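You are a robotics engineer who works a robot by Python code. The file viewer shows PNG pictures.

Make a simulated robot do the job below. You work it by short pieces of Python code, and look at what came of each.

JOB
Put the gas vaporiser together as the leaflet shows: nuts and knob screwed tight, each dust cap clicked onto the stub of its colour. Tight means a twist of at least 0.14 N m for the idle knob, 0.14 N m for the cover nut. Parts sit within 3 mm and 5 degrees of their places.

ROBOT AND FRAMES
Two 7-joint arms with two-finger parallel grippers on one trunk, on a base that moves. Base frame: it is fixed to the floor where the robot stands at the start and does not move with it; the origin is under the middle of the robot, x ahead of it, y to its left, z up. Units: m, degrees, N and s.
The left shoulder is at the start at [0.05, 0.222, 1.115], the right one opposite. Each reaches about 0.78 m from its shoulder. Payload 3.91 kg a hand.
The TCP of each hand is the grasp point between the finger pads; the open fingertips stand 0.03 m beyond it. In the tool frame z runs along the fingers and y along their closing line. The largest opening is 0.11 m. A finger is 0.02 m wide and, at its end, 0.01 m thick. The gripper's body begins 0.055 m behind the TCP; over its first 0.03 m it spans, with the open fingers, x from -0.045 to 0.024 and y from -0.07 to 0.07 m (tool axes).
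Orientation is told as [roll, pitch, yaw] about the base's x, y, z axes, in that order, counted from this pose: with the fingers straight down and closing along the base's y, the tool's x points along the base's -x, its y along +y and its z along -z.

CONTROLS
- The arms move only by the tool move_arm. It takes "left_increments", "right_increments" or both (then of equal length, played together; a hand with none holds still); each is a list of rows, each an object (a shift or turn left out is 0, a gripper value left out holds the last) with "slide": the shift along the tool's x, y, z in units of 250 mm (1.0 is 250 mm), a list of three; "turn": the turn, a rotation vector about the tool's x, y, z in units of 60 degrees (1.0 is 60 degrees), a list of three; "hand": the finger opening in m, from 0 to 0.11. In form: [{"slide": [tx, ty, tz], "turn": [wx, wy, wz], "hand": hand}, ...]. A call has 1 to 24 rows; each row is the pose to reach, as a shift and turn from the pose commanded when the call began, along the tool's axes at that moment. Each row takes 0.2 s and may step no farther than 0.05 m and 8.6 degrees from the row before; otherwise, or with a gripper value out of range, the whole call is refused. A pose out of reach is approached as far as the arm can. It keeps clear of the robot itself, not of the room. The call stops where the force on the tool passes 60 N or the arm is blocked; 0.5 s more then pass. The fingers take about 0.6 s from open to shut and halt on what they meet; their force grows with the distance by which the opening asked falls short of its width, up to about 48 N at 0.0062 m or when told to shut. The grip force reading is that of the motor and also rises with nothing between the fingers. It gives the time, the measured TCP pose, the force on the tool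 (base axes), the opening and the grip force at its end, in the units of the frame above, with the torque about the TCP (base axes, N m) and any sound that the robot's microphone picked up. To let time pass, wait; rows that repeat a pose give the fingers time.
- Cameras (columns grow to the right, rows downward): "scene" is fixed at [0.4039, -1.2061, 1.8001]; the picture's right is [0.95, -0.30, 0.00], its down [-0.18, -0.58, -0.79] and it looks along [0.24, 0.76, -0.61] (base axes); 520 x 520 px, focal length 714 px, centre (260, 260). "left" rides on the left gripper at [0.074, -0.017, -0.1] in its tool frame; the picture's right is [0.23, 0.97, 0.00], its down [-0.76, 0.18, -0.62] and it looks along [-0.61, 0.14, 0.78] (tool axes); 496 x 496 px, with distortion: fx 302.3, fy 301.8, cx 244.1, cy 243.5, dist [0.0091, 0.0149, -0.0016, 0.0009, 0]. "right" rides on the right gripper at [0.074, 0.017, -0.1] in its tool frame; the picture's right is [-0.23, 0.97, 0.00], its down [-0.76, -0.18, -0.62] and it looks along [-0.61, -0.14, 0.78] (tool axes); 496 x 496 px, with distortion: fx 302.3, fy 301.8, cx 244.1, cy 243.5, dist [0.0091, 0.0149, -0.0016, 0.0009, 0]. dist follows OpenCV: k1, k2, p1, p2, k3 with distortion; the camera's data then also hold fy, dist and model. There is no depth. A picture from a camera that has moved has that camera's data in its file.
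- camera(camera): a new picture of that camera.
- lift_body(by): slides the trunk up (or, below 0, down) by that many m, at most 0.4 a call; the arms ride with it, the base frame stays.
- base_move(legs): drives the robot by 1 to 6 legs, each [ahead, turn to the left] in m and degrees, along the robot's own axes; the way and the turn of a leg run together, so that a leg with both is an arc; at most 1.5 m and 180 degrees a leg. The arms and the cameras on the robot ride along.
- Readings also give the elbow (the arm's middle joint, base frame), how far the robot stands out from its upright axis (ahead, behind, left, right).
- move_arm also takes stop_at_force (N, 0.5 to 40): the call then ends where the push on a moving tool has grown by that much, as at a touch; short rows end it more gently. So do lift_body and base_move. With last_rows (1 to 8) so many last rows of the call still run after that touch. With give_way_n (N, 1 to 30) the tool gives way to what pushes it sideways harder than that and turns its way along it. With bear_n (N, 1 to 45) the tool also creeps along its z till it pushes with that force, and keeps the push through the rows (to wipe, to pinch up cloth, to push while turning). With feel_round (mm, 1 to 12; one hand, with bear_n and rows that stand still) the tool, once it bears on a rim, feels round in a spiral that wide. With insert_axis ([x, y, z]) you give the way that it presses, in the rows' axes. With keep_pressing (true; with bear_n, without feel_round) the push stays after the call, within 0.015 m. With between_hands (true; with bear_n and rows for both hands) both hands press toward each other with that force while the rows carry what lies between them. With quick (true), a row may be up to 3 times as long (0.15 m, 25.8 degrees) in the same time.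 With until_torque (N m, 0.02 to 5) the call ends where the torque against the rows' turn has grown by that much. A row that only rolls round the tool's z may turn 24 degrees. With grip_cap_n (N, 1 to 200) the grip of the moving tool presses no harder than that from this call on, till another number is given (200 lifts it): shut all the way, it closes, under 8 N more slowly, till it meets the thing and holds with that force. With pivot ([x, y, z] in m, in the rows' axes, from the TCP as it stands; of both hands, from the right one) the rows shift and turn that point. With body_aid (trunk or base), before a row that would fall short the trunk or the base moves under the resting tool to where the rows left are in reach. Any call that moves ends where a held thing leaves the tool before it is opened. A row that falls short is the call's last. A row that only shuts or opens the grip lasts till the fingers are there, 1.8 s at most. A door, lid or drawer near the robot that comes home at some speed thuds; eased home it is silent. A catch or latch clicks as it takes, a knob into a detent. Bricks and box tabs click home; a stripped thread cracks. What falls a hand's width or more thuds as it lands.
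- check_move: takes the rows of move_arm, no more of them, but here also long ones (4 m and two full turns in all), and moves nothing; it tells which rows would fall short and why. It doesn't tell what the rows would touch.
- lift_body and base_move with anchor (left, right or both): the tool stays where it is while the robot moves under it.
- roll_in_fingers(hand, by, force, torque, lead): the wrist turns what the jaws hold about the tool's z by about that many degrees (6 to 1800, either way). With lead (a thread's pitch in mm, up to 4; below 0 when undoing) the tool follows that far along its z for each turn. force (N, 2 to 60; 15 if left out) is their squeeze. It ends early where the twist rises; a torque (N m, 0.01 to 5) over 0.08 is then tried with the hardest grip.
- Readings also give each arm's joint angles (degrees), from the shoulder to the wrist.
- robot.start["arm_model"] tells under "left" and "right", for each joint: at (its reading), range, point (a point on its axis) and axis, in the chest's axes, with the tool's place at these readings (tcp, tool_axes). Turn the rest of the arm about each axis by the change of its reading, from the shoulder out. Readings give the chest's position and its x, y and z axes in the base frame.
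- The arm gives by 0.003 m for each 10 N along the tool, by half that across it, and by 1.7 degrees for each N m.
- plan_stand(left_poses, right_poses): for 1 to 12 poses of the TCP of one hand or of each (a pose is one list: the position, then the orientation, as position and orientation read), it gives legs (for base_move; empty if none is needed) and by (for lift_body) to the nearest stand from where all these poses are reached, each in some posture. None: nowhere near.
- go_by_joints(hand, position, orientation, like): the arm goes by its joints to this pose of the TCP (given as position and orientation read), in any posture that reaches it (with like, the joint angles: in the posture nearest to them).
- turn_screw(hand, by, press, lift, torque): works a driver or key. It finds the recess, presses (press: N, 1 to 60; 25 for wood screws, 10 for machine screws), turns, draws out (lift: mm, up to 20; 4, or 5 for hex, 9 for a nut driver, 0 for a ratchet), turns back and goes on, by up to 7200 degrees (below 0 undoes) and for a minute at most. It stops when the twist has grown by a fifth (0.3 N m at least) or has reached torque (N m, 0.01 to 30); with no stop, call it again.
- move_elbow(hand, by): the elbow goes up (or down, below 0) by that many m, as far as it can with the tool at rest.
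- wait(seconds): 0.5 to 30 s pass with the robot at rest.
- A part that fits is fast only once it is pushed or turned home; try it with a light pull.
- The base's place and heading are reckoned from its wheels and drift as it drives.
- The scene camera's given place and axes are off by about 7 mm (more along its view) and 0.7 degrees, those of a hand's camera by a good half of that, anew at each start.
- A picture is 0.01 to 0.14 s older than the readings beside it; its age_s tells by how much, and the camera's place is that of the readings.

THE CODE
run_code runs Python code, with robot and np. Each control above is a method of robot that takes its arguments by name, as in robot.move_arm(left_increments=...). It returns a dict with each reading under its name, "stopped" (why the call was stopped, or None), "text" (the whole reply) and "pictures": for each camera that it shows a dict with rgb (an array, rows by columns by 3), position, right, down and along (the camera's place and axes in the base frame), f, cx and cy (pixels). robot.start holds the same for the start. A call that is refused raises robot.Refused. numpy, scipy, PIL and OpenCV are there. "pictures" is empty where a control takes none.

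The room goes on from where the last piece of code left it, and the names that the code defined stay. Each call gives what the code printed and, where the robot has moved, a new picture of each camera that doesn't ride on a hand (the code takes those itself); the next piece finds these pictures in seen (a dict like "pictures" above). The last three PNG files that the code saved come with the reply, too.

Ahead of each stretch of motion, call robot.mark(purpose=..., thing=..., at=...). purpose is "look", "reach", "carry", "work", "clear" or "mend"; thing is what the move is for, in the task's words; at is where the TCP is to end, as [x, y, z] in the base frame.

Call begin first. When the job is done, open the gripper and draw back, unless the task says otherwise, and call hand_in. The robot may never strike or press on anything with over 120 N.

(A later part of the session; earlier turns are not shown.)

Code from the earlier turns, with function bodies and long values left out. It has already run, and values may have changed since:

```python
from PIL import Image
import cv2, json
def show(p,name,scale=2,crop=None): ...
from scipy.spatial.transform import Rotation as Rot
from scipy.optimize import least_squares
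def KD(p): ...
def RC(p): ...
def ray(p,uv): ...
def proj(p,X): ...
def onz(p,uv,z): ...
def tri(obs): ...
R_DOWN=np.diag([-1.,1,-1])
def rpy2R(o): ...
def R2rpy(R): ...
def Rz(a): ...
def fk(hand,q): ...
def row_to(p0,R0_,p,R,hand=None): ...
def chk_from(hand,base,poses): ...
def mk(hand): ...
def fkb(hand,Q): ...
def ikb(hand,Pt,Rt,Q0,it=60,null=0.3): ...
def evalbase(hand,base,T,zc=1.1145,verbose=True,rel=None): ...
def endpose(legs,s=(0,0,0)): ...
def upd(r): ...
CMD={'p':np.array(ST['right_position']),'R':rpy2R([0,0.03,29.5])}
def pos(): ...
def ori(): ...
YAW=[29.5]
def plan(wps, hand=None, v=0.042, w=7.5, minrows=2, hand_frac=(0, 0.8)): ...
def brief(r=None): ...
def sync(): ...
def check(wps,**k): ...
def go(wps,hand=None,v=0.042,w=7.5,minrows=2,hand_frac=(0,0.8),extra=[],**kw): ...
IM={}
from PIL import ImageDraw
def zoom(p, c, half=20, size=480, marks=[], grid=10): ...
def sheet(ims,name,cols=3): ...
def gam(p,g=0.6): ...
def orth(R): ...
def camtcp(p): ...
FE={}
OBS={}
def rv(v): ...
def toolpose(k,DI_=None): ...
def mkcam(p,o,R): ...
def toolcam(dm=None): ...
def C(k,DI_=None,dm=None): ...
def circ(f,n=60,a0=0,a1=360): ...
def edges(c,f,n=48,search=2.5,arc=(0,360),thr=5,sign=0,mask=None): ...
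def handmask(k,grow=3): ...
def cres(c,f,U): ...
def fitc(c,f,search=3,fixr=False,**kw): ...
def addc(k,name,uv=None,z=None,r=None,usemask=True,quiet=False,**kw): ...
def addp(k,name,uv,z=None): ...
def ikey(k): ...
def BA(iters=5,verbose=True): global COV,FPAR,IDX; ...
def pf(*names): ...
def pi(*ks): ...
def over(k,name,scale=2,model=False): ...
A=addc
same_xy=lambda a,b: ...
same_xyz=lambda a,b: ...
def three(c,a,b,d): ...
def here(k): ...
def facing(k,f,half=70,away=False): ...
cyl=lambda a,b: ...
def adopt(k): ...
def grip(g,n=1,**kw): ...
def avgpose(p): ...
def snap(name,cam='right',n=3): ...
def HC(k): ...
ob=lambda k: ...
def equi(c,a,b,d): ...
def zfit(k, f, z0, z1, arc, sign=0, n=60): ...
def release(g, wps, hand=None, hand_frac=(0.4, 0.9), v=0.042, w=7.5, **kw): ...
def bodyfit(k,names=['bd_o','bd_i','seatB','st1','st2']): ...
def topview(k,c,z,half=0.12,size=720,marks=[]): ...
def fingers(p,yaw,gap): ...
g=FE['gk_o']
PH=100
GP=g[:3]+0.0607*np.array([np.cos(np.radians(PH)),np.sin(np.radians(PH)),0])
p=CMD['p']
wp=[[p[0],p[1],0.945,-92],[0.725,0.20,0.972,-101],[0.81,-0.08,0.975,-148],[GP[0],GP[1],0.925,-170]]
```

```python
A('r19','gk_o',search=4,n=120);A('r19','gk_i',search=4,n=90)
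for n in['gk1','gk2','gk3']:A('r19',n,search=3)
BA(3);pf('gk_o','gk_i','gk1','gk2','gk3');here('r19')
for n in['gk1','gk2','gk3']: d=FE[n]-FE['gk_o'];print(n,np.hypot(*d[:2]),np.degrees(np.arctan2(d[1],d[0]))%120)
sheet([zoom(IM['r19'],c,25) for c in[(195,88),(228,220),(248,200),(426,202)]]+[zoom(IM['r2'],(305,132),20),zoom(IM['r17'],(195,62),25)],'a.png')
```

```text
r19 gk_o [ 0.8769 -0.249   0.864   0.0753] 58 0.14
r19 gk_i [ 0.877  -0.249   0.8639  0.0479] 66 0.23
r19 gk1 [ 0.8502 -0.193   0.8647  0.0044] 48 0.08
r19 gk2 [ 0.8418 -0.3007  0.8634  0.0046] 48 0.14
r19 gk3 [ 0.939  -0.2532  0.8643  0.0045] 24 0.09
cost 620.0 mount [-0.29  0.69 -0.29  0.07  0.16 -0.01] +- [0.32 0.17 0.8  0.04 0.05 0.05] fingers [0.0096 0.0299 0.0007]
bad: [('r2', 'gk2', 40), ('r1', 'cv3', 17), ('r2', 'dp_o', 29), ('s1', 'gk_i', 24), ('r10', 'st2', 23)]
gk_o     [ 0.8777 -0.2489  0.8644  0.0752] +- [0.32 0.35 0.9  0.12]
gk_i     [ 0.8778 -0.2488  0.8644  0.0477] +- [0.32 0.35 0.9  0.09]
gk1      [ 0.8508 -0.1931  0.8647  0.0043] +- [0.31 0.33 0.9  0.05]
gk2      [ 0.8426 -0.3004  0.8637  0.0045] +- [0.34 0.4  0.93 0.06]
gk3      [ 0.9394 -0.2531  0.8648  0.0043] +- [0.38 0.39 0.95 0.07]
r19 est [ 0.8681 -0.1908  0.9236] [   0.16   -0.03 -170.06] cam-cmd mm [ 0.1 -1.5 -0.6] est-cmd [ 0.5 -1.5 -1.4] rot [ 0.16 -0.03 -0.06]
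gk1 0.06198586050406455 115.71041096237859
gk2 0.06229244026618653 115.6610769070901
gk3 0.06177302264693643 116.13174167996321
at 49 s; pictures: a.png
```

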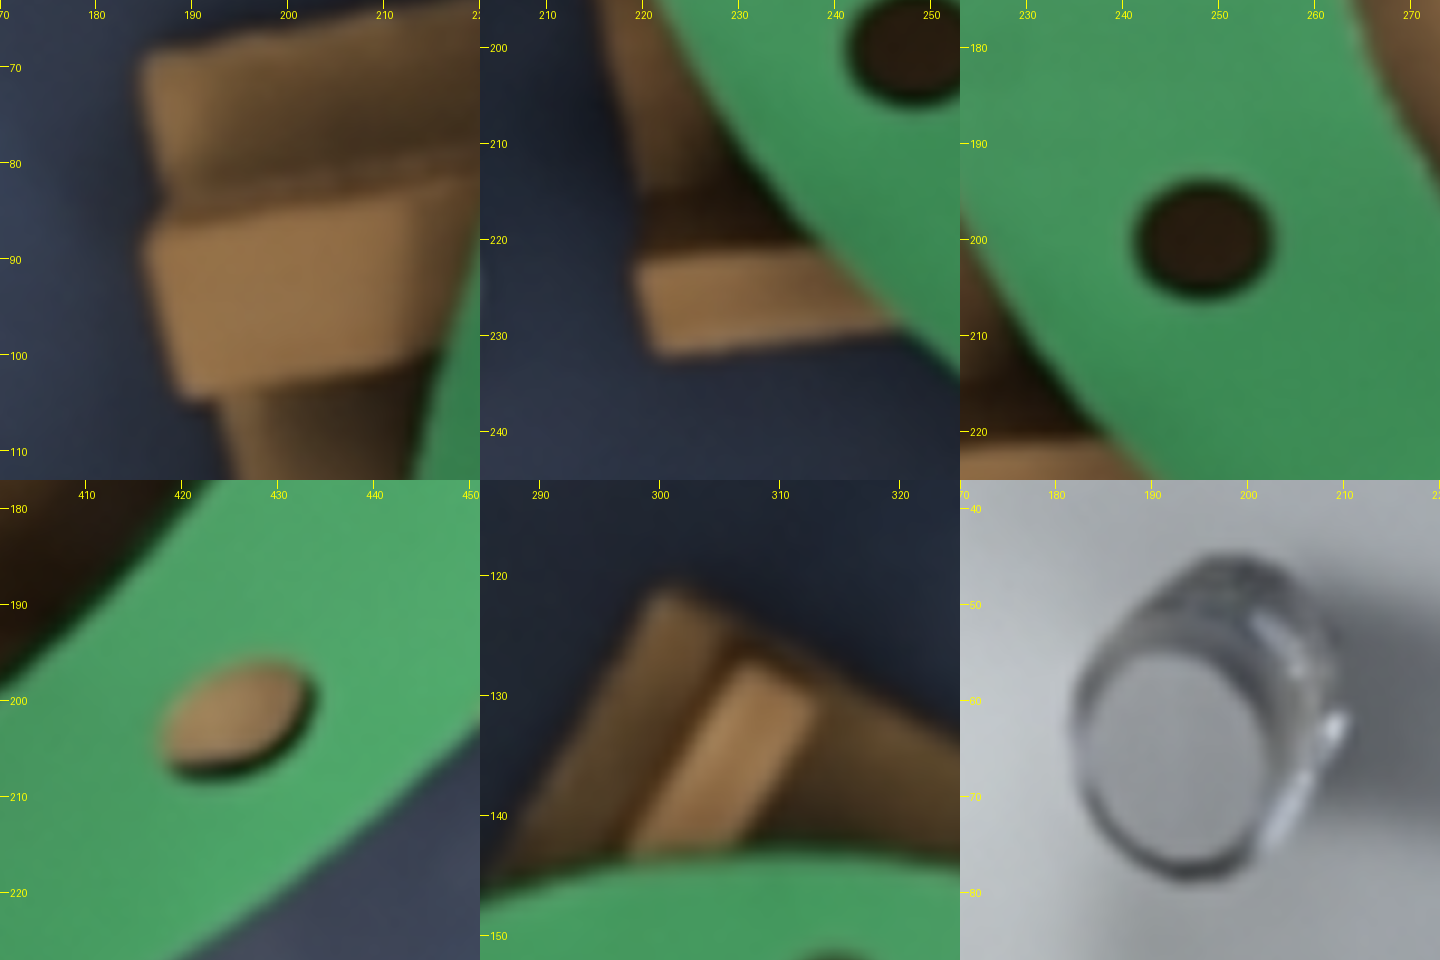

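```python
del OBS['r2','gk2']
X=onz(C('r19'),(219,222.3),0.863);print([ (z,np.round(proj(C('r19'),[X[0],X[1],z]),1)) for z in(0.853,0.855,0.857)])
def blend(k,a=0.6):
    t,Rt=here(k);CMD['p']=CMD['p']+a*(t-CMD['p'])
blend('r19')
g=FE['gk_o'];GP=g[:3]+0.0607*np.array([np.cos(np.radians(PH)),np.sin(np.radians(PH)),0])
r=go([[GP[0],GP[1],0.8888,-170]],v=0.02,extra=[None,0.0,None],grip_cap_n=14)
snap('r20');here('r20');show(IM['r20'],'right.png')
```

```text
[(0.853, array([220. , 213.8])), (0.855, array([219.8, 215.5])), (0.857, array([219.6, 217.1]))]
r19 est [ 0.8681 -0.1908  0.9236] [   0.16   -0.03 -170.06] cam-cmd mm [ 0.1 -1.5 -0.6] est-cmd [ 0.5 -1.5 -1.4] rot [ 0.16 -0.03 -0.06]
t 51.8 pos [0.8664, -0.1895, 0.8891] ori [0.3, 0.1, -169.9] F [0.6, 0.0, -0.2] M [0.0, -0.03, 0.01] gap 0.0256 gf 11.7 
  q [89.9, 69.4, -118.9, 79.4, -84.5, 61.5, 28.1] elbow [0.6517, -0.3282, 1.2128] chest [0.2611, 0.0172, 1.224] meas-cmd mm [-0.8 -0.3  0.3]
  stopped: None ['left_mean force: [-0.06, -0.13, 0.2]', 'right_mean force: [0.08, 0.07, -0.13]', "right joints allow a turn about the tool's z of: [140.0, -200.0]"]
r20 est [ 0.8671 -0.1892  0.8885] [   0.25    0.13 -169.93] cam-cmd mm [ 0.6  0.3 -1. ] est-cmd [-0.1 -0.  -0.3] rot [0.25 0.13 0.07]
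at 52 s; pictures: scene, right.png
```

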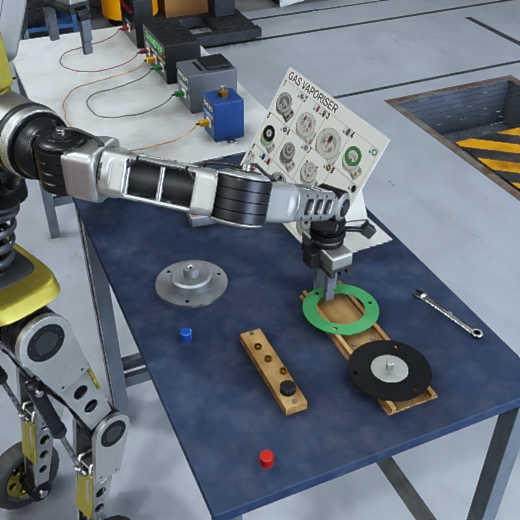

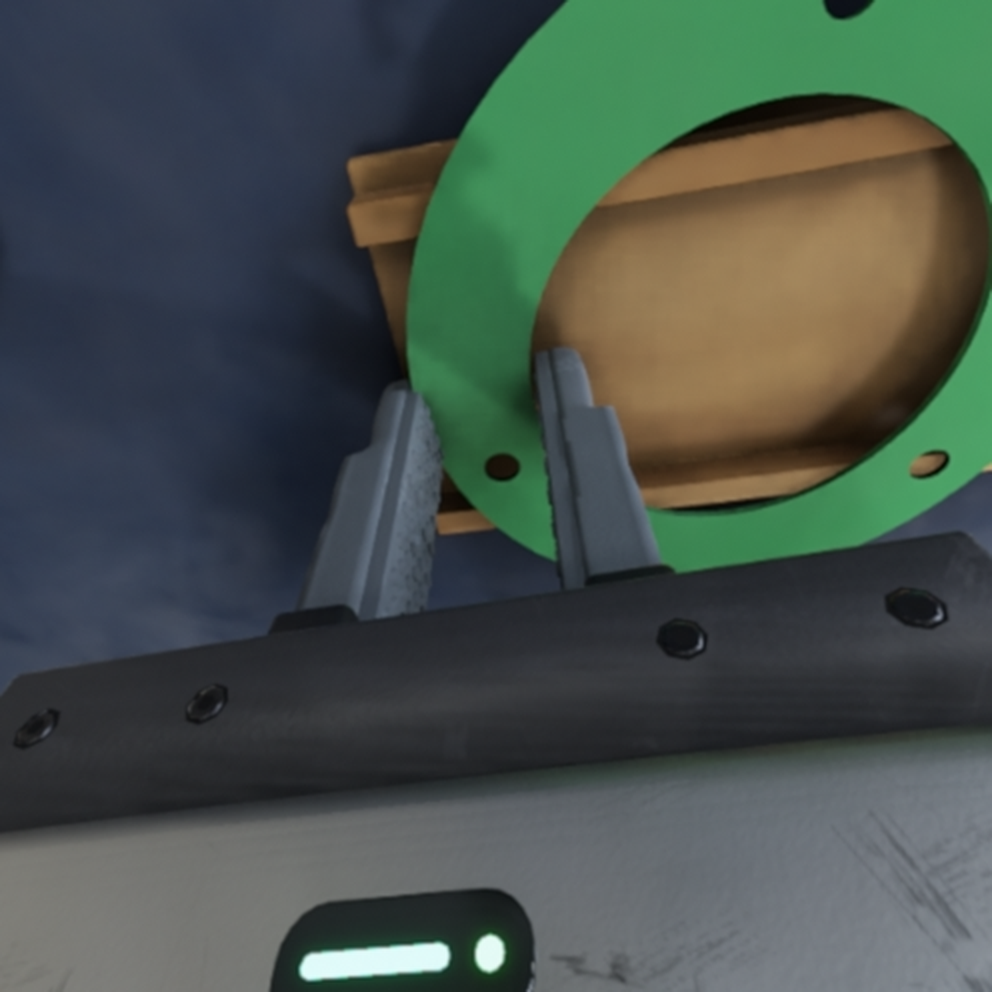

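```python
def relcam(c,o,R): return mkcam(c,R.T@(c['position']-o),R.T@RC(c))
def PR(v): return Rot.from_euler('xy',v[3:5],degrees=True).as_matrix()@Rz(v[5])
def holes(r=0.0045,z=0): return [np.array([0.062*np.cos(a),0.062*np.sin(a),z,r]) for a in np.radians([0,120,240])]
GKM=[np.array([0,0,0,0.075]),np.array([0,0,0,0.0477])]+holes()
def platefit(cams,model,v0,searches=(6,3,1.5),prior=None,thr=4):
    # cams: list of (camera, mask) in one frame; v = x,y,z,tilt x,tilt y,spin
    v=np.array(v0,float)
    for sr in searches:
        E=[]
        for i,(c,m) in enumerate(cams):
            for f in model:
                U=edges(relcam(c,v[:3],PR(v)),f,n=100 if f[3]>0.02 else 24,search=min(sr,4) if f[3]<0.02 else sr,mask=m,thr=thr)
                if len(U)>3:E.append((i,f,U))
        def res(v):
            cs=[relcam(c,v[:3],PR(v)) for c,m in cams]
            return np.concatenate([cres(cs[i],f,U) for i,f,U in E]+([prior(v)] if prior else []))
        s=least_squares(res,v,x_scale=[1e-3]*3+[1]*3,loss='cauchy',f_scale=0.4 if sr<4 else 1.5);v=s.x
    sd=np.sqrt(np.diag(np.linalg.pinv(s.jac.T@s.jac)))*0.5
    print('plate',np.round(v[:3]*1000,2),np.round(v[3:],2),'+-',np.round(sd*[1e3,1e3,1e3,1,1,1],2),'n',len(s.fun),'med',round(np.median(abs(s.fun)),2))
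    return v,E
vg,E=platefit([(HC('r20'),handmask('r20'))],GKM,[0,0.0607,-0.0243,0,0,115.8+170])
robot.mark(purpose='carry',thing='gasket',at=[0.653,0.247,0.917])
p=CMD['p']
r=go([[p[0]-0.002,p[1]+0.002,0.915,-170]],v=0.02)
snap('r21')
vg,E=platefit([(HC('r21'),handmask('r21'))],GKM,vg);show(IM['r21'],'right.png')
```

```text
plate [ -2.26  59.44 -23.57] [ -0.31  -0.08 287.16] +- [0.04 0.06 0.1  0.12 0.14 0.09] n 145 med 0.2
t 52.8 pos [0.8647, -0.1872, 0.9146] ori [0.3, 0.1, -169.9] F [-0.4, -0.1, -1.0] M [-0.02, 0.0, -0.01] gap 0.0255 gf 11.5 
  q [93.2, 71.4, -117.6, 82.4, -85.7, 65.9, 29.3] elbow [0.6478, -0.3393, 1.2183] chest [0.261, 0.0172, 1.224] meas-cmd mm [-0.5 -0.  -0.4]
  stopped: None ["right joints allow a turn about the tool's z of: [140.0, -200.0]"]
plate [ -2.28  59.48 -23.6 ] [ -0.36  -0.21 287.16] +- [0.04 0.06 0.1  0.12 0.14 0.09] n 143 med 0.11
at 53 s; pictures: scene, right.png
```

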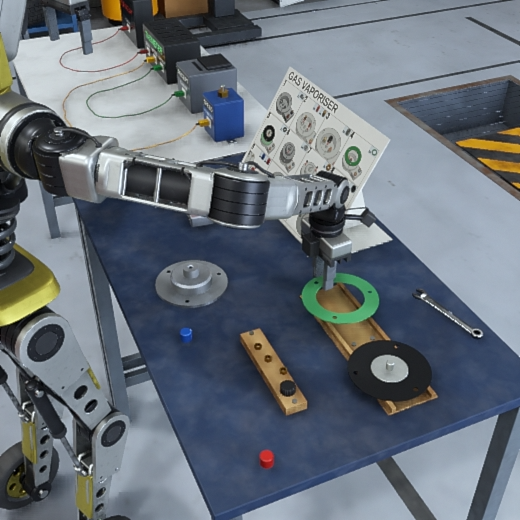

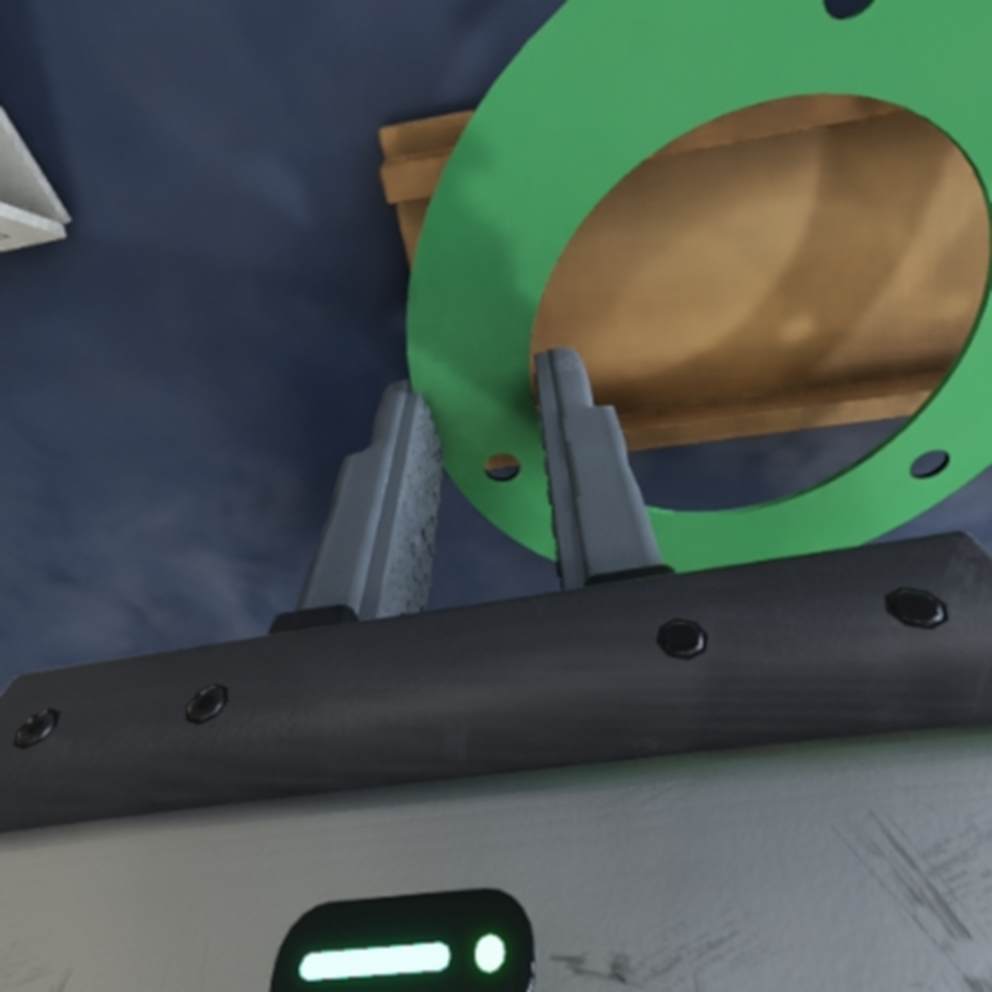

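```python
def studang(): return np.mean([np.degrees(np.arctan2(*(FE[n]-FE['bd_o'])[[1,0]]))%120 for n in['st1','st2','st3']])
def platetarget(v,near):
    yaw=studang()-v[5];yaw=near+((yaw-near+60)%120-60)
    return FE['bd_o'][:2]-(Rz(yaw)@v[:3])[:2],yaw
T_,yw=platetarget(vg,-80);print(studang(),T_,yw)
CMD['R']=rpy2R([0.15,0.05,-169.97])
r=go([[0.84,-0.155,0.955,-162],[0.755,-0.01,0.978,-128],[0.668,0.205,0.975,-86],[T_[0],T_[1],0.952,yw]],v=0.038,w=7)
snap('r22');here('r22');show(IM['r22'],'right.png')
vg,E=platefit([(HC('r22'),handmask('r22'))],GKM,vg,searches=(2,1.5))
sheet([zoom(snap('s22','scene'),(195,180),45,700),zoom(snap('l22','left'),(85,145),70,700)],'a.png')
```

```text
88.25795086975394 [0.6546 0.2464] -78.90462430780264
t 56.7 pos [0.6544, 0.2481, 0.956] ori [-0.1, 0.4, -78.8] F [0.8, 0.6, -0.6] M [0.04, 0.05, 0.0] gap 0.0255 gf 12.0 
  q [91.2, 8.9, -106.9, 80.8, -85.9, 73.4, -0.5] elbow [0.6842, -0.0298, 1.2255] chest [0.2611, 0.0173, 1.2238] meas-cmd mm [-0.2  1.7  4. ]
  stopped: None ["right joints allow a turn about the tool's z of: [170.0, -170.0]"]
r22 est [0.654  0.2472 0.9559] [ -0.11   0.35 -78.93] cam-cmd mm [-0.9 -0.1  3.9] est-cmd [-0.5  0.8  3.9] rot [-0.11  0.35 -0.03]
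plate [ -2.18  59.38 -23.9 ] [ -0.2   -0.48 287.34] +- [0.05 0.06 0.12 0.13 0.18 0.09] n 143 med 0.2
at 57 s; pictures: scene, right.png, a.png
```

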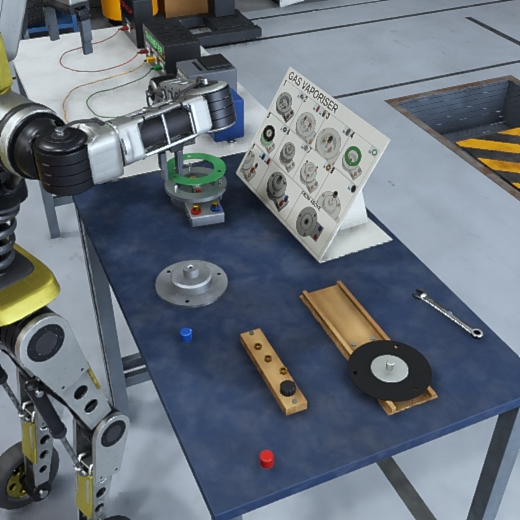

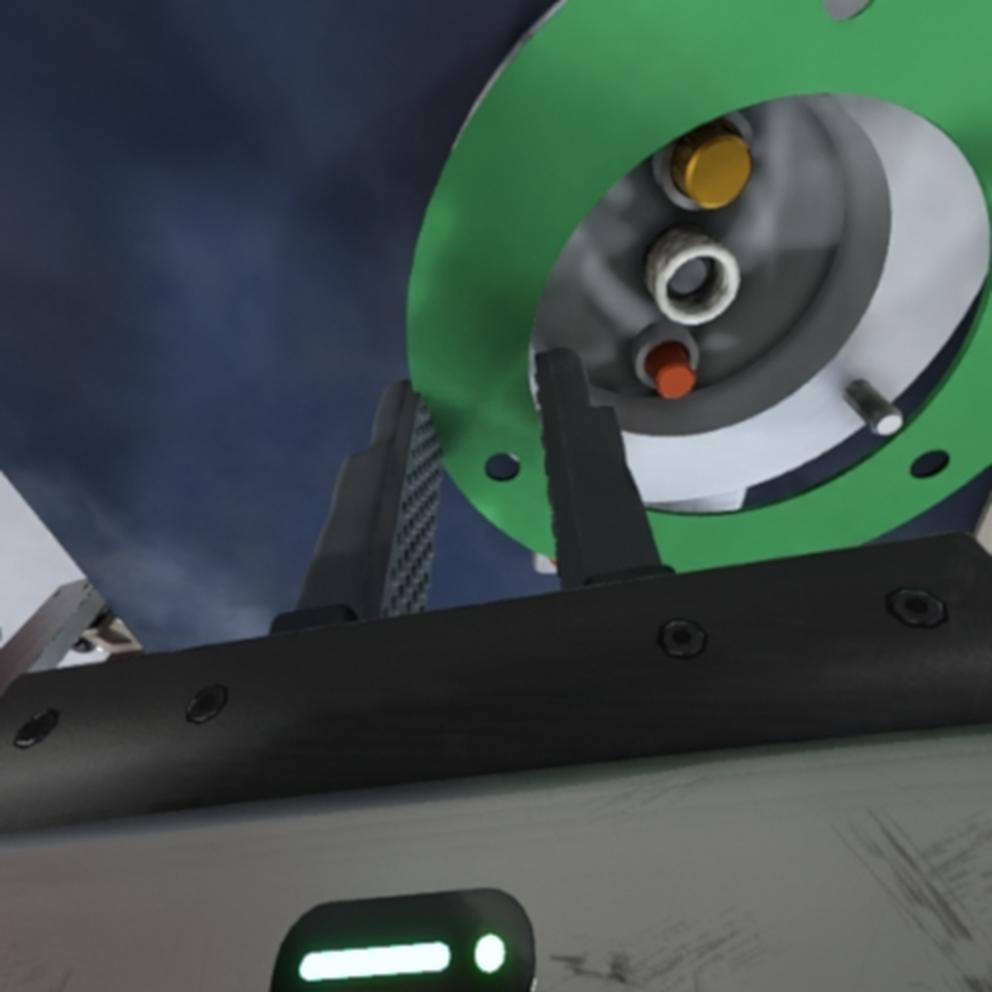

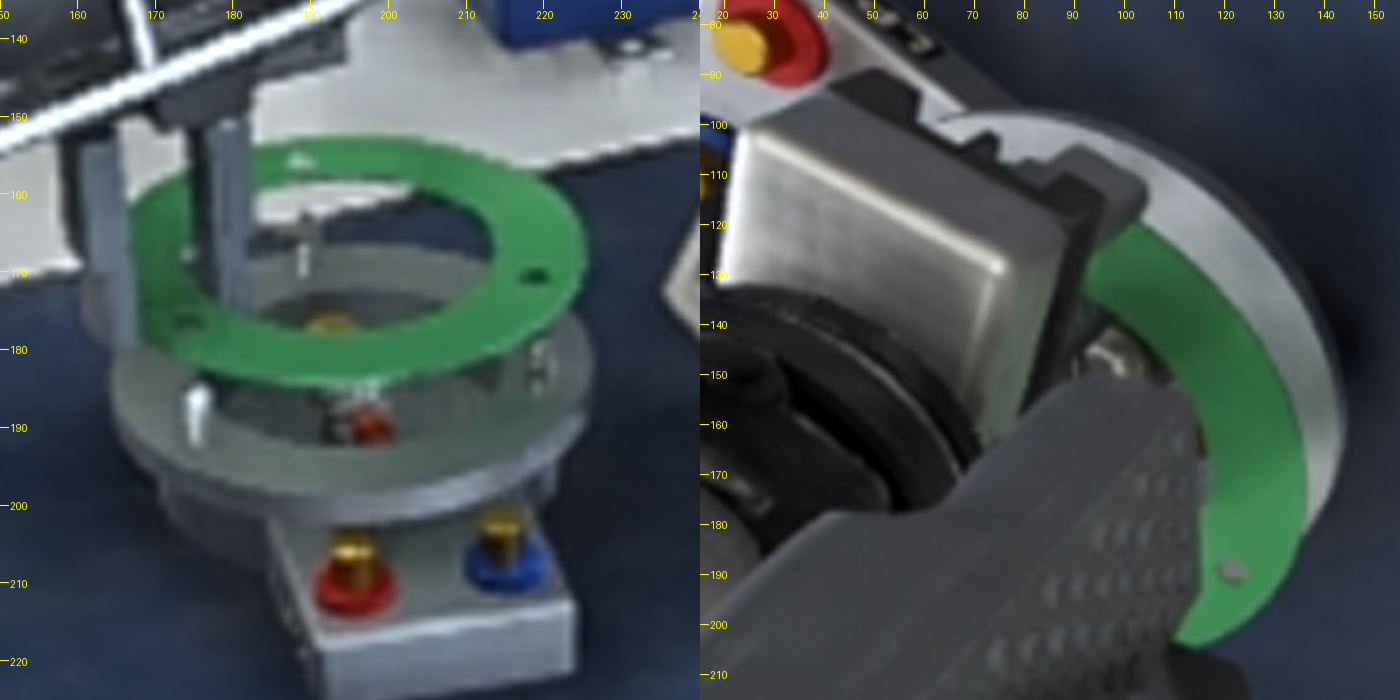

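```python
_handmask=handmask
XM={}
def handmask(k,grow=3):
    m=_handmask(k,grow)
    return m|XM[k] if k in XM else m
def greenmask(k):
    a=IM[k]['rgb'].astype(int);m=((a[...,1]-a[...,0]>25)&(a[...,1]-a[...,2]>15)).astype(np.uint8)
    return cv2.dilate(m,np.ones((5,5),np.uint8))>0
XM['r22']=greenmask('r22')
FE['brassT']=np.r_[FE['seatB'][:2],0.887,0.0076];FE['orangeT']=np.r_[FE['seatO'][:2],0.887,0.0056]
def pins(k):
    for n in['brassT','orangeT']: A(k,n,search=3,arc=facing(k,FE[n],110,True),quiet=True)
pins('r17');pins('r22')
bodyfit('r22',['bd_o','bd_i','st2']);pf('brassT','orangeT','seatB','seatO','bd_o');here('r22')
def plateerr(k,v):
    t,Rt=toolpose(k);Rh=Rt@R_DOWN;o=t+Rh@v[:3];R=Rh@PR(v)
    H=[o+R@h[:3] for h in holes()];out=[]
    for n in['st1','st2','st3']:
        d=min([h-FE[n][:3] for h in H],key=np.linalg.norm);out.append(d);print(n,'hole - stud top mm',np.round(d*1000,2))
    return np.array(out)
vg21=np.array([-0.00228,0.05948,-0.0236,-0.36,-0.21,287.16]);vg=(vg+vg21)/2
D=plateerr('r22',vg)
```

```text
cost 633.7 mount [-0.27  0.69 -0.32  0.07  0.16 -0.02] +- [0.32 0.17 0.8  0.04 0.05 0.05] fingers [0.0096 0.0299 0.0007]
bad: [('r1', 'cv3', 17), ('l1', 'colR', 16), ('r2', 'dp_o', 28), ('s1', 'gk_i', 25), ('r10', 'st2', 24), ('r17', 'brassT', 17), ('r22', 'brassT', 20)]
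brassT   [0.7128 0.2885 0.886  0.0082] +- [0.23 0.32 0.9  0.07]
orangeT  [0.7113 0.231  0.8879 0.0058] +- [0.22 0.39 0.96 0.12]
seatB    [0.7132 0.2891 0.8737 0.0121] +- [0.23 0.31 0.98 0.05]
seatO    [0.7115 0.2309 0.8736 0.0102] +- [0.23 0.35 0.99 0.08]
bd_o     [0.7125 0.2601 0.8907 0.0752] +- [0.21 0.3  0.84 0.13]
r22 est [0.654  0.2474 0.9552] [ -0.11   0.36 -78.97] cam-cmd mm [-0.9 -0.1  3.9] est-cmd [-0.6  1.   3.2] rot [-0.11  0.36 -0.06]
st1 hole - stud top mm [-0.41  1.12 21.22]
st2 hole - stud top mm [-0.84  1.07 20.44]
st3 hole - stud top mm [-0.73  0.91 20.92]
at 57 s; pictures: none, as the robot has not moved
```

```python
def rel(d,dyaw=0,**kw):
    p=CMD['p']+np.array(d);return go([[p[0],p[1],p[2],YAW[0]+dyaw]],**kw)
CMD['p'][2]+=0.002
r=rel([0.0005,-0.0008,-0.016],v=0.008,extra=[None])
snap('r23');XM['r23']=greenmask('r23');pins('r23');bodyfit('r23',['bd_o','bd_i']);here('r23')
D=plateerr('r23',vg)
sheet([zoom(IM['r23'],c,25) for c in[(250,232),(464,232),(424,15)]]+[zoom(snap('s23','scene'),(195,180),35),zoom(snap('l23','left'),(124,184),15),zoom(IM['r23'],(350,150),150,marks=ob('r23'),grid=50)],'a.png')
```

```text
t 57.7 pos [0.6552, 0.2472, 0.9394] ori [-0.1, 0.4, -78.9] F [-0.6, 0.4, -0.7] M [-0.03, 0.01, -0.01] gap 0.0255 gf 11.6 
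  q [89.6, 8.9, -107.8, 80.2, -87.1, 71.9, -0.6] elbow [0.6858, -0.028, 1.2172] chest [0.2611, 0.0172, 1.2238] meas-cmd mm [0.1 1.6 1.4]
  stopped: None ["right joints allow a turn about the tool's z of: [170.0, -170.0]"]
cost 693.3 mount [-0.27  0.7  -0.32  0.07  0.16 -0.02] +- [0.32 0.17 0.8  0.04 0.05 0.05] fingers [0.0096 0.0299 0.0007]
bad: [('r1', 'cv3', 17), ('l1', 'colR', 16), ('r2', 'dp_o', 28), ('s1', 'gk_i', 25), ('r10', 'st2', 24), ('r17', 'brassT', 31), ('r23', 'brassT', 20)]
r23 est [0.6553 0.2456 0.9389] [ -0.08   0.39 -78.9 ] cam-cmd mm [-0.5  0.1  0.1] est-cmd [ 0.3 -0.   0.9] rot [-0.08  0.39  0.  ]
st1 hole - stud top mm [ 1.   -0.71  5.07]
st2 hole - stud top mm [ 0.52 -0.61  4.36]
st3 hole - stud top mm [ 0.55 -0.88  4.85]
at 58 s; pictures: scene, a.png
```

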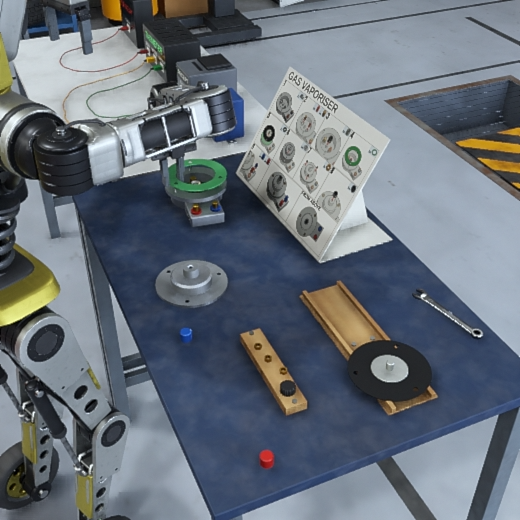

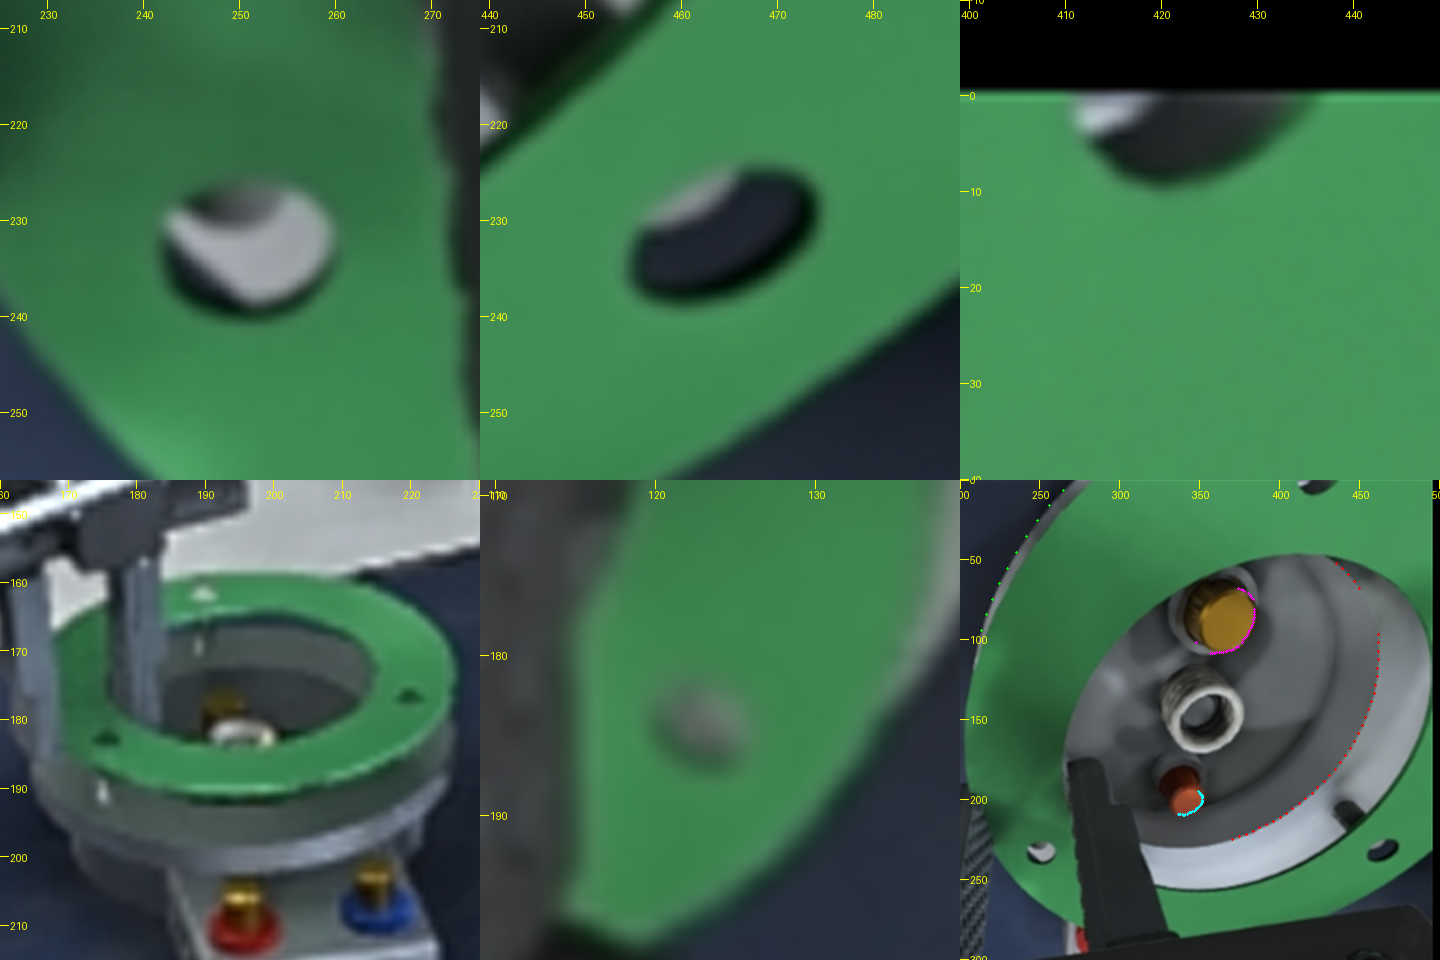

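```python
p=CMD['p']+[-0.0005,0.00055,0]
r=go([[p[0],p[1],p[2]-0.002,YAW[0]],[p[0],p[1],0.9215,YAW[0]]],v=0.003,stop_at_force=2.5)
snap('r24');XM['r24']=greenmask('r24');pins('r24');BA(3);here('r24')
v2,E=platefit([(HC('r24'),_handmask('r24'))],GKM,vg)
D=plateerr('r24',v2)
sheet([zoom(IM['r24'],c,25) for c in[(250,232),(464,232),(424,15)]]+[zoom(snap('s24','scene'),(195,180),35),zoom(snap('l24','left'),(124,184),15),zoom(IM['r24'],(350,150),150,grid=50)],'a.png')
```

```text
t 60.2 pos [0.654, 0.2456, 0.9212] ori [0.0, 0.4, -78.8] F [0.5, 0.4, 0.4] M [0.0, -0.01, 0.0] gap 0.0255 gf 11.4 
  q [87.8, 8.1, -108.8, 79.0, -88.5, 70.5, -0.6] elbow [0.6835, -0.0271, 1.2046] chest [0.2611, 0.0172, 1.2238] meas-cmd mm [-0.6 -0.6 -0.3]
  stopped: stopped in row 8 (right hand): the force on the tool changed by as much as was asked; the commanded pose now lies on the row's line, as far along as the tool got ["right joints allow a turn about the tool's z of: [170.0, -170.0]", "stopped in row 8 (right hand): the force on the tool changed by as much as was asked; the commanded pose now lies on the row's line, as far along as the tool got"]
cost 808.8 mount [-0.23  0.66 -0.37  0.06  0.16 -0.02] +- [0.32 0.16 0.8  0.04 0.05 0.05] fingers [0.0096 0.0299 0.0007]
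bad: [('r1', 'cv3', 17), ('r2', 'dp_o', 28), ('s1', 'gk_i', 25), ('r10', 'st2', 24), ('r22', 'brassT', 31), ('r23', 'brassT', 45), ('r23', 'orangeT', 18), ('r24', 'brassT', 74)]
r24 est [0.6525 0.247  0.9236] [  0.01   0.47 -78.95] cam-cmd mm [-2.   1.7  0.9] est-cmd [-1.5  1.4  2.4] rot [ 0.01  0.47 -0.05]
plate [ -2.37  59.47 -23.63] [ -0.12  -0.21 287.34] +- [0.04 0.07 0.13 0.19 0.15 0.11] n 118 med 0.22
st1 hole - stud top mm [ -1.78   0.8  -10.29]
st2 hole - stud top mm [ -2.24   0.98 -10.64]
st3 hole - stud top mm [-2.28  0.67 -9.91]
at 60 s; pictures: scene, a.png
```

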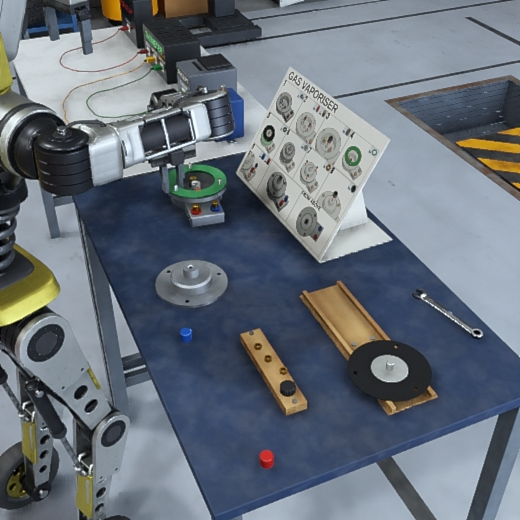

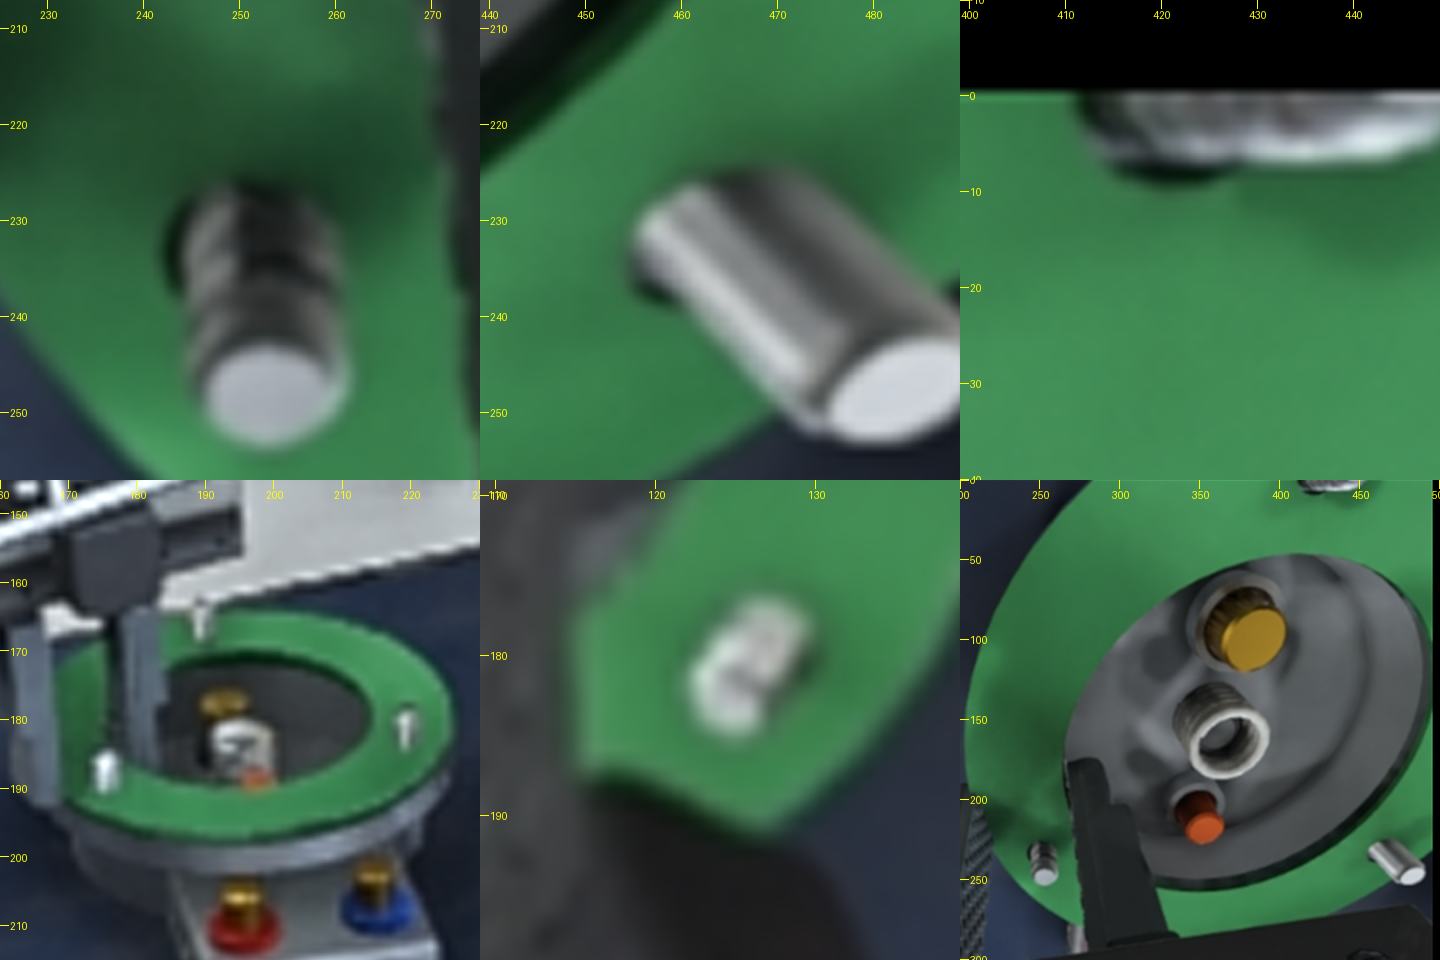

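```python
for k in [kk for kk in OBS if kk[1] in('brassT','orangeT')]: del OBS[k]
XM.pop('r24');bodyfit('r24',['st1','st2']);adopt('r24');p=CMD['p']
d=FE['dp_top'];pf('dp_top','dp_w','dp_o')
wp=[[p[0],p[1],0.955,YAW[0]],[0.685,0.16,0.985,-85],[0.80,-0.17,0.985,-110],[0.885,-0.40,0.95,-128],[d[0],d[1],0.932,-130]]
check(wp)
robot.mark(purpose='reach',thing='diaphragm',at=[d[0],d[1],0.90])
r=release(0.037,wp,hand=0.032,hand_frac=(0.6,0.9))
snap('r25');here('r25');show(IM['r25'],'right.png')
sheet([zoom(snap('s25','scene'),(195,184),40,700,marks=[proj(C('s25'),circ([*FE['bd_o'][:2],0.8922,0.075]))]),zoom(snap('l25','left'),(92,145),60,700)],'a.png')
```

```text
cost 605.4 mount [-0.33  0.68 -0.3   0.07  0.18 -0.02] +- [0.32 0.16 0.8  0.04 0.05 0.05] fingers [0.0096 0.0299 0.0007]
bad: [('r1', 'cv3', 17), ('l1', 'colR', 16), ('r2', 'dp_o', 28), ('s1', 'gk_i', 25), ('r10', 'st2', 25)]
r24 est [0.6533 0.2465 0.9219] [  0.     0.44 -78.93] cam-cmd mm [-2.   1.7  0.9] est-cmd [-0.7  0.9  0.7] rot [ 0.    0.44 -0.02]
dp_top   [ 0.8965 -0.4278  0.8825  0.0057] +- [0.4  0.46 0.94 0.06]
dp_w     [ 0.8965 -0.4279  0.8663  0.0331] +- [0.39 0.46 0.93 0.08]
dp_o     [ 0.8964 -0.4278  0.8641  0.0752] +- [0.39 0.46 0.94 0.14]
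20 every row is in reach
t 65.0 pos [0.8969, -0.4259, 0.9307] ori [0.0, 0.1, -129.9] F [0.1, 0.2, -0.2] M [-0.02, -0.01, 0.02] gap 0.0335 gf 0.0 
  q [87.4, 75.7, -119.3, 39.0, -64.5, 70.0, -61.7] elbow [0.633, -0.3569, 1.2079] chest [0.2609, 0.0172, 1.2241] meas-cmd mm [ 0.4  1.9 -1.3]
  stopped: None ["right joints allow a turn about the tool's z of: [230.0, -110.0]"]
r25 est [ 0.8964 -0.4264  0.9304] [  -0.04    0.09 -129.88] cam-cmd mm [-0.5  0.8 -1.9] est-cmd [-0.   1.4 -1.6] rot [-0.04  0.09  0.12]
at 65 s; pictures: scene, right.png, a.png
```

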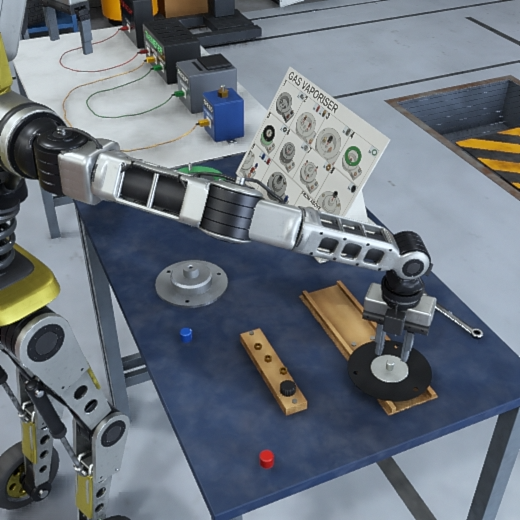

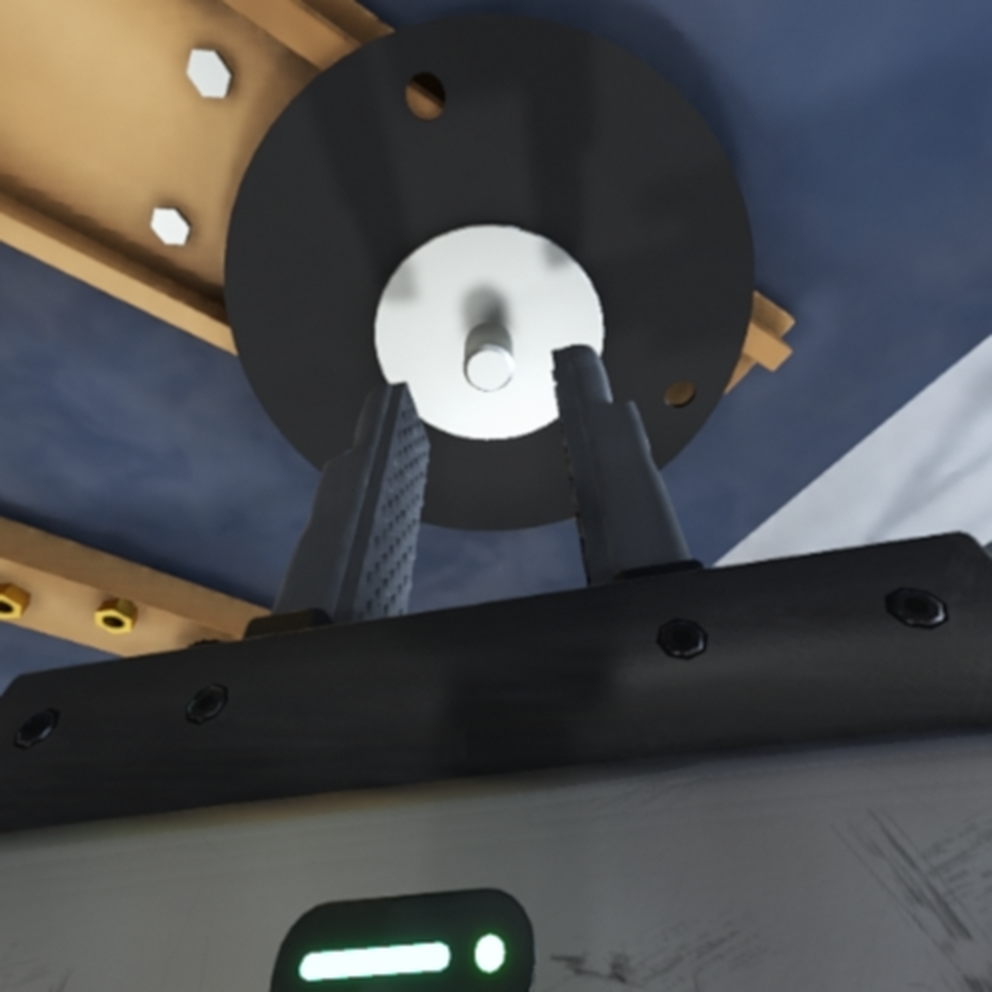

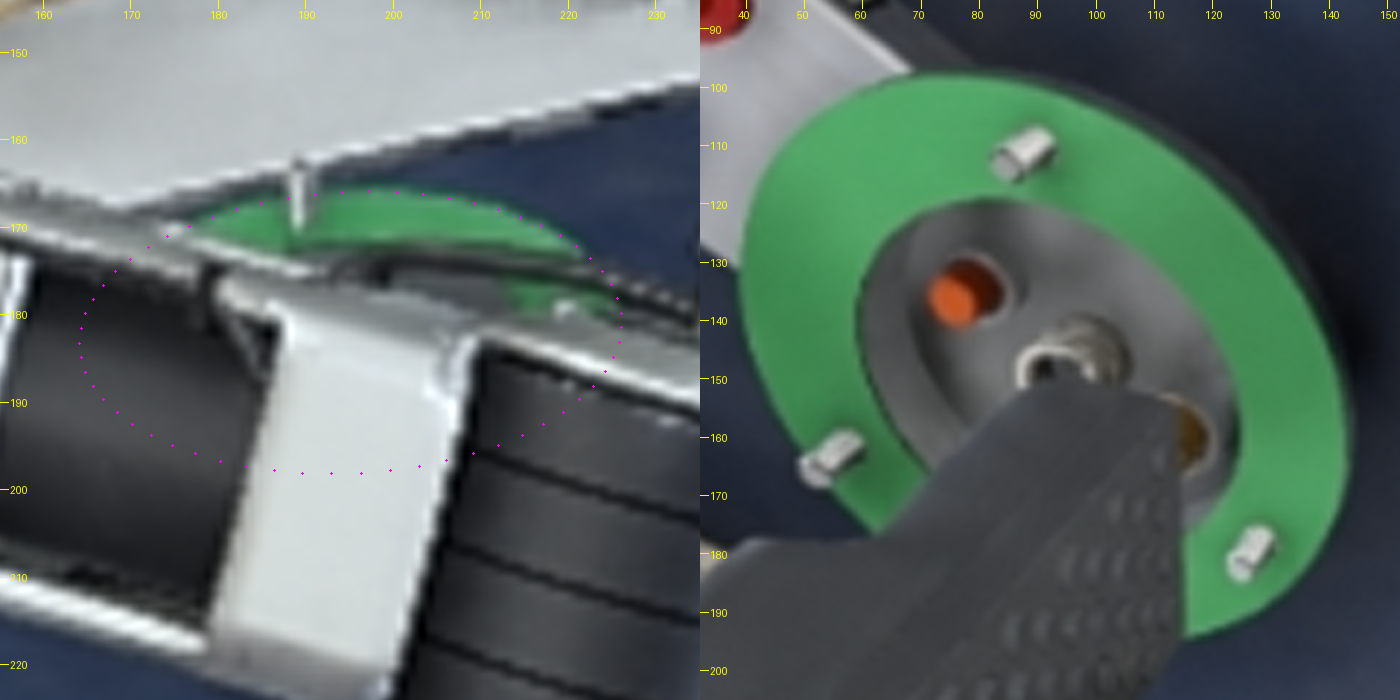

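```python
del OBS['r2','dp_o'];del OBS['s1','gk_i'];del OBS['r10','st2']
A('r25','dp_o',search=4,n=120,thr=3);A('r25','dp_w',search=4,n=90);A('r25','nut3',search=2);A('r25','dp2',search=2,thr=3)
BA(3);pf('dp_o','dp_w','dp_top','dp2');blend('r25',0.5)
d=FE['dp_top']
r=go([[d[0],d[1],0.900,-130]],v=0.02,extra=[None,0.0,None],grip_cap_n=35)
snap('r26');here('r26');show(IM['r26'],'right.png')
DPM=[np.array([0,0,0,0.075]),np.array([0,0,0.002,0.033])]+holes()
vd,E=platefit([(HC('r26'),handmask('r26',1))],DPM,[0,0,-0.036,0,0,180.3],thr=3)
```

```text
r25 dp_o [ 0.8955 -0.4275  0.8641  0.0753] 71 0.2
r25 dp_w [ 0.8957 -0.4275  0.8663  0.0331] 66 0.2
r25 nut3 [ 0.7109 -0.3792  0.8715  0.0043] 25 0.27
r25 dp2 [ 0.9204 -0.4878  0.8606  0.004 ] 4 9
cost 553.7 mount [-0.26  0.65 -0.41  0.05  0.18 -0.01] +- [0.31 0.16 0.8  0.04 0.05 0.05] fingers [0.0096 0.0299 0.0007]
bad: [('r1', 'cv3', 17), ('l1', 'colR', 16)]
dp_o     [ 0.8962 -0.4275  0.864   0.0753] +- [0.34 0.39 0.89 0.14]
dp_w     [ 0.8963 -0.4276  0.8663  0.0331] +- [0.34 0.39 0.89 0.07]
dp_top   [ 0.8962 -0.4275  0.8825  0.0057] +- [0.35 0.39 0.9  0.06]
dp2      [ 0.9205 -0.4877  0.8602  0.004 ] +- [14.92 13.88 22.02  0.39]
r25 est [ 0.8969 -0.4265  0.9303] [   0.01    0.1  -130.02] cam-cmd mm [-0.5  0.8 -1.9] est-cmd [ 0.4  1.3 -1.7] rot [ 0.01  0.1  -0.02]
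t 67.5 pos [0.8978, -0.4285, 0.9011] ori [-0.2, 0.0, -129.7] F [-0.4, 0.5, 2.2] M [-0.06, -0.09, 0.01] gap 0.0129 gf 28.9 
  q [78.5, 71.9, -118.2, 33.1, -57.4, 66.8, -65.4] elbow [0.6436, -0.3423, 1.1932] chest [0.2608, 0.0173, 1.2241] meas-cmd mm [ 1.6 -1.   1.1]
  stopped: None ['left_mean force: [-0.28, 0.05, 0.02]', 'right_mean force: [-0.06, -0.09, 0.45]', "right joints allow a turn about the tool's z of: [240.0, -100.0]"]
r26 est [ 0.8965 -0.4282  0.8988] [  -0.19   -0.06 -129.8 ] cam-cmd mm [-1.  -0.5 -3.6] est-cmd [ 0.3 -0.8 -1.2] rot [-0.19 -0.06  0.2 ]
plate [ -0.81  -0.03 -33.94] [ -0.38  -0.32 180.64] +- [0.03 0.04 0.07 0.09 0.14 0.07] n 163 med 0.13
at 68 s; pictures: scene, right.png
```

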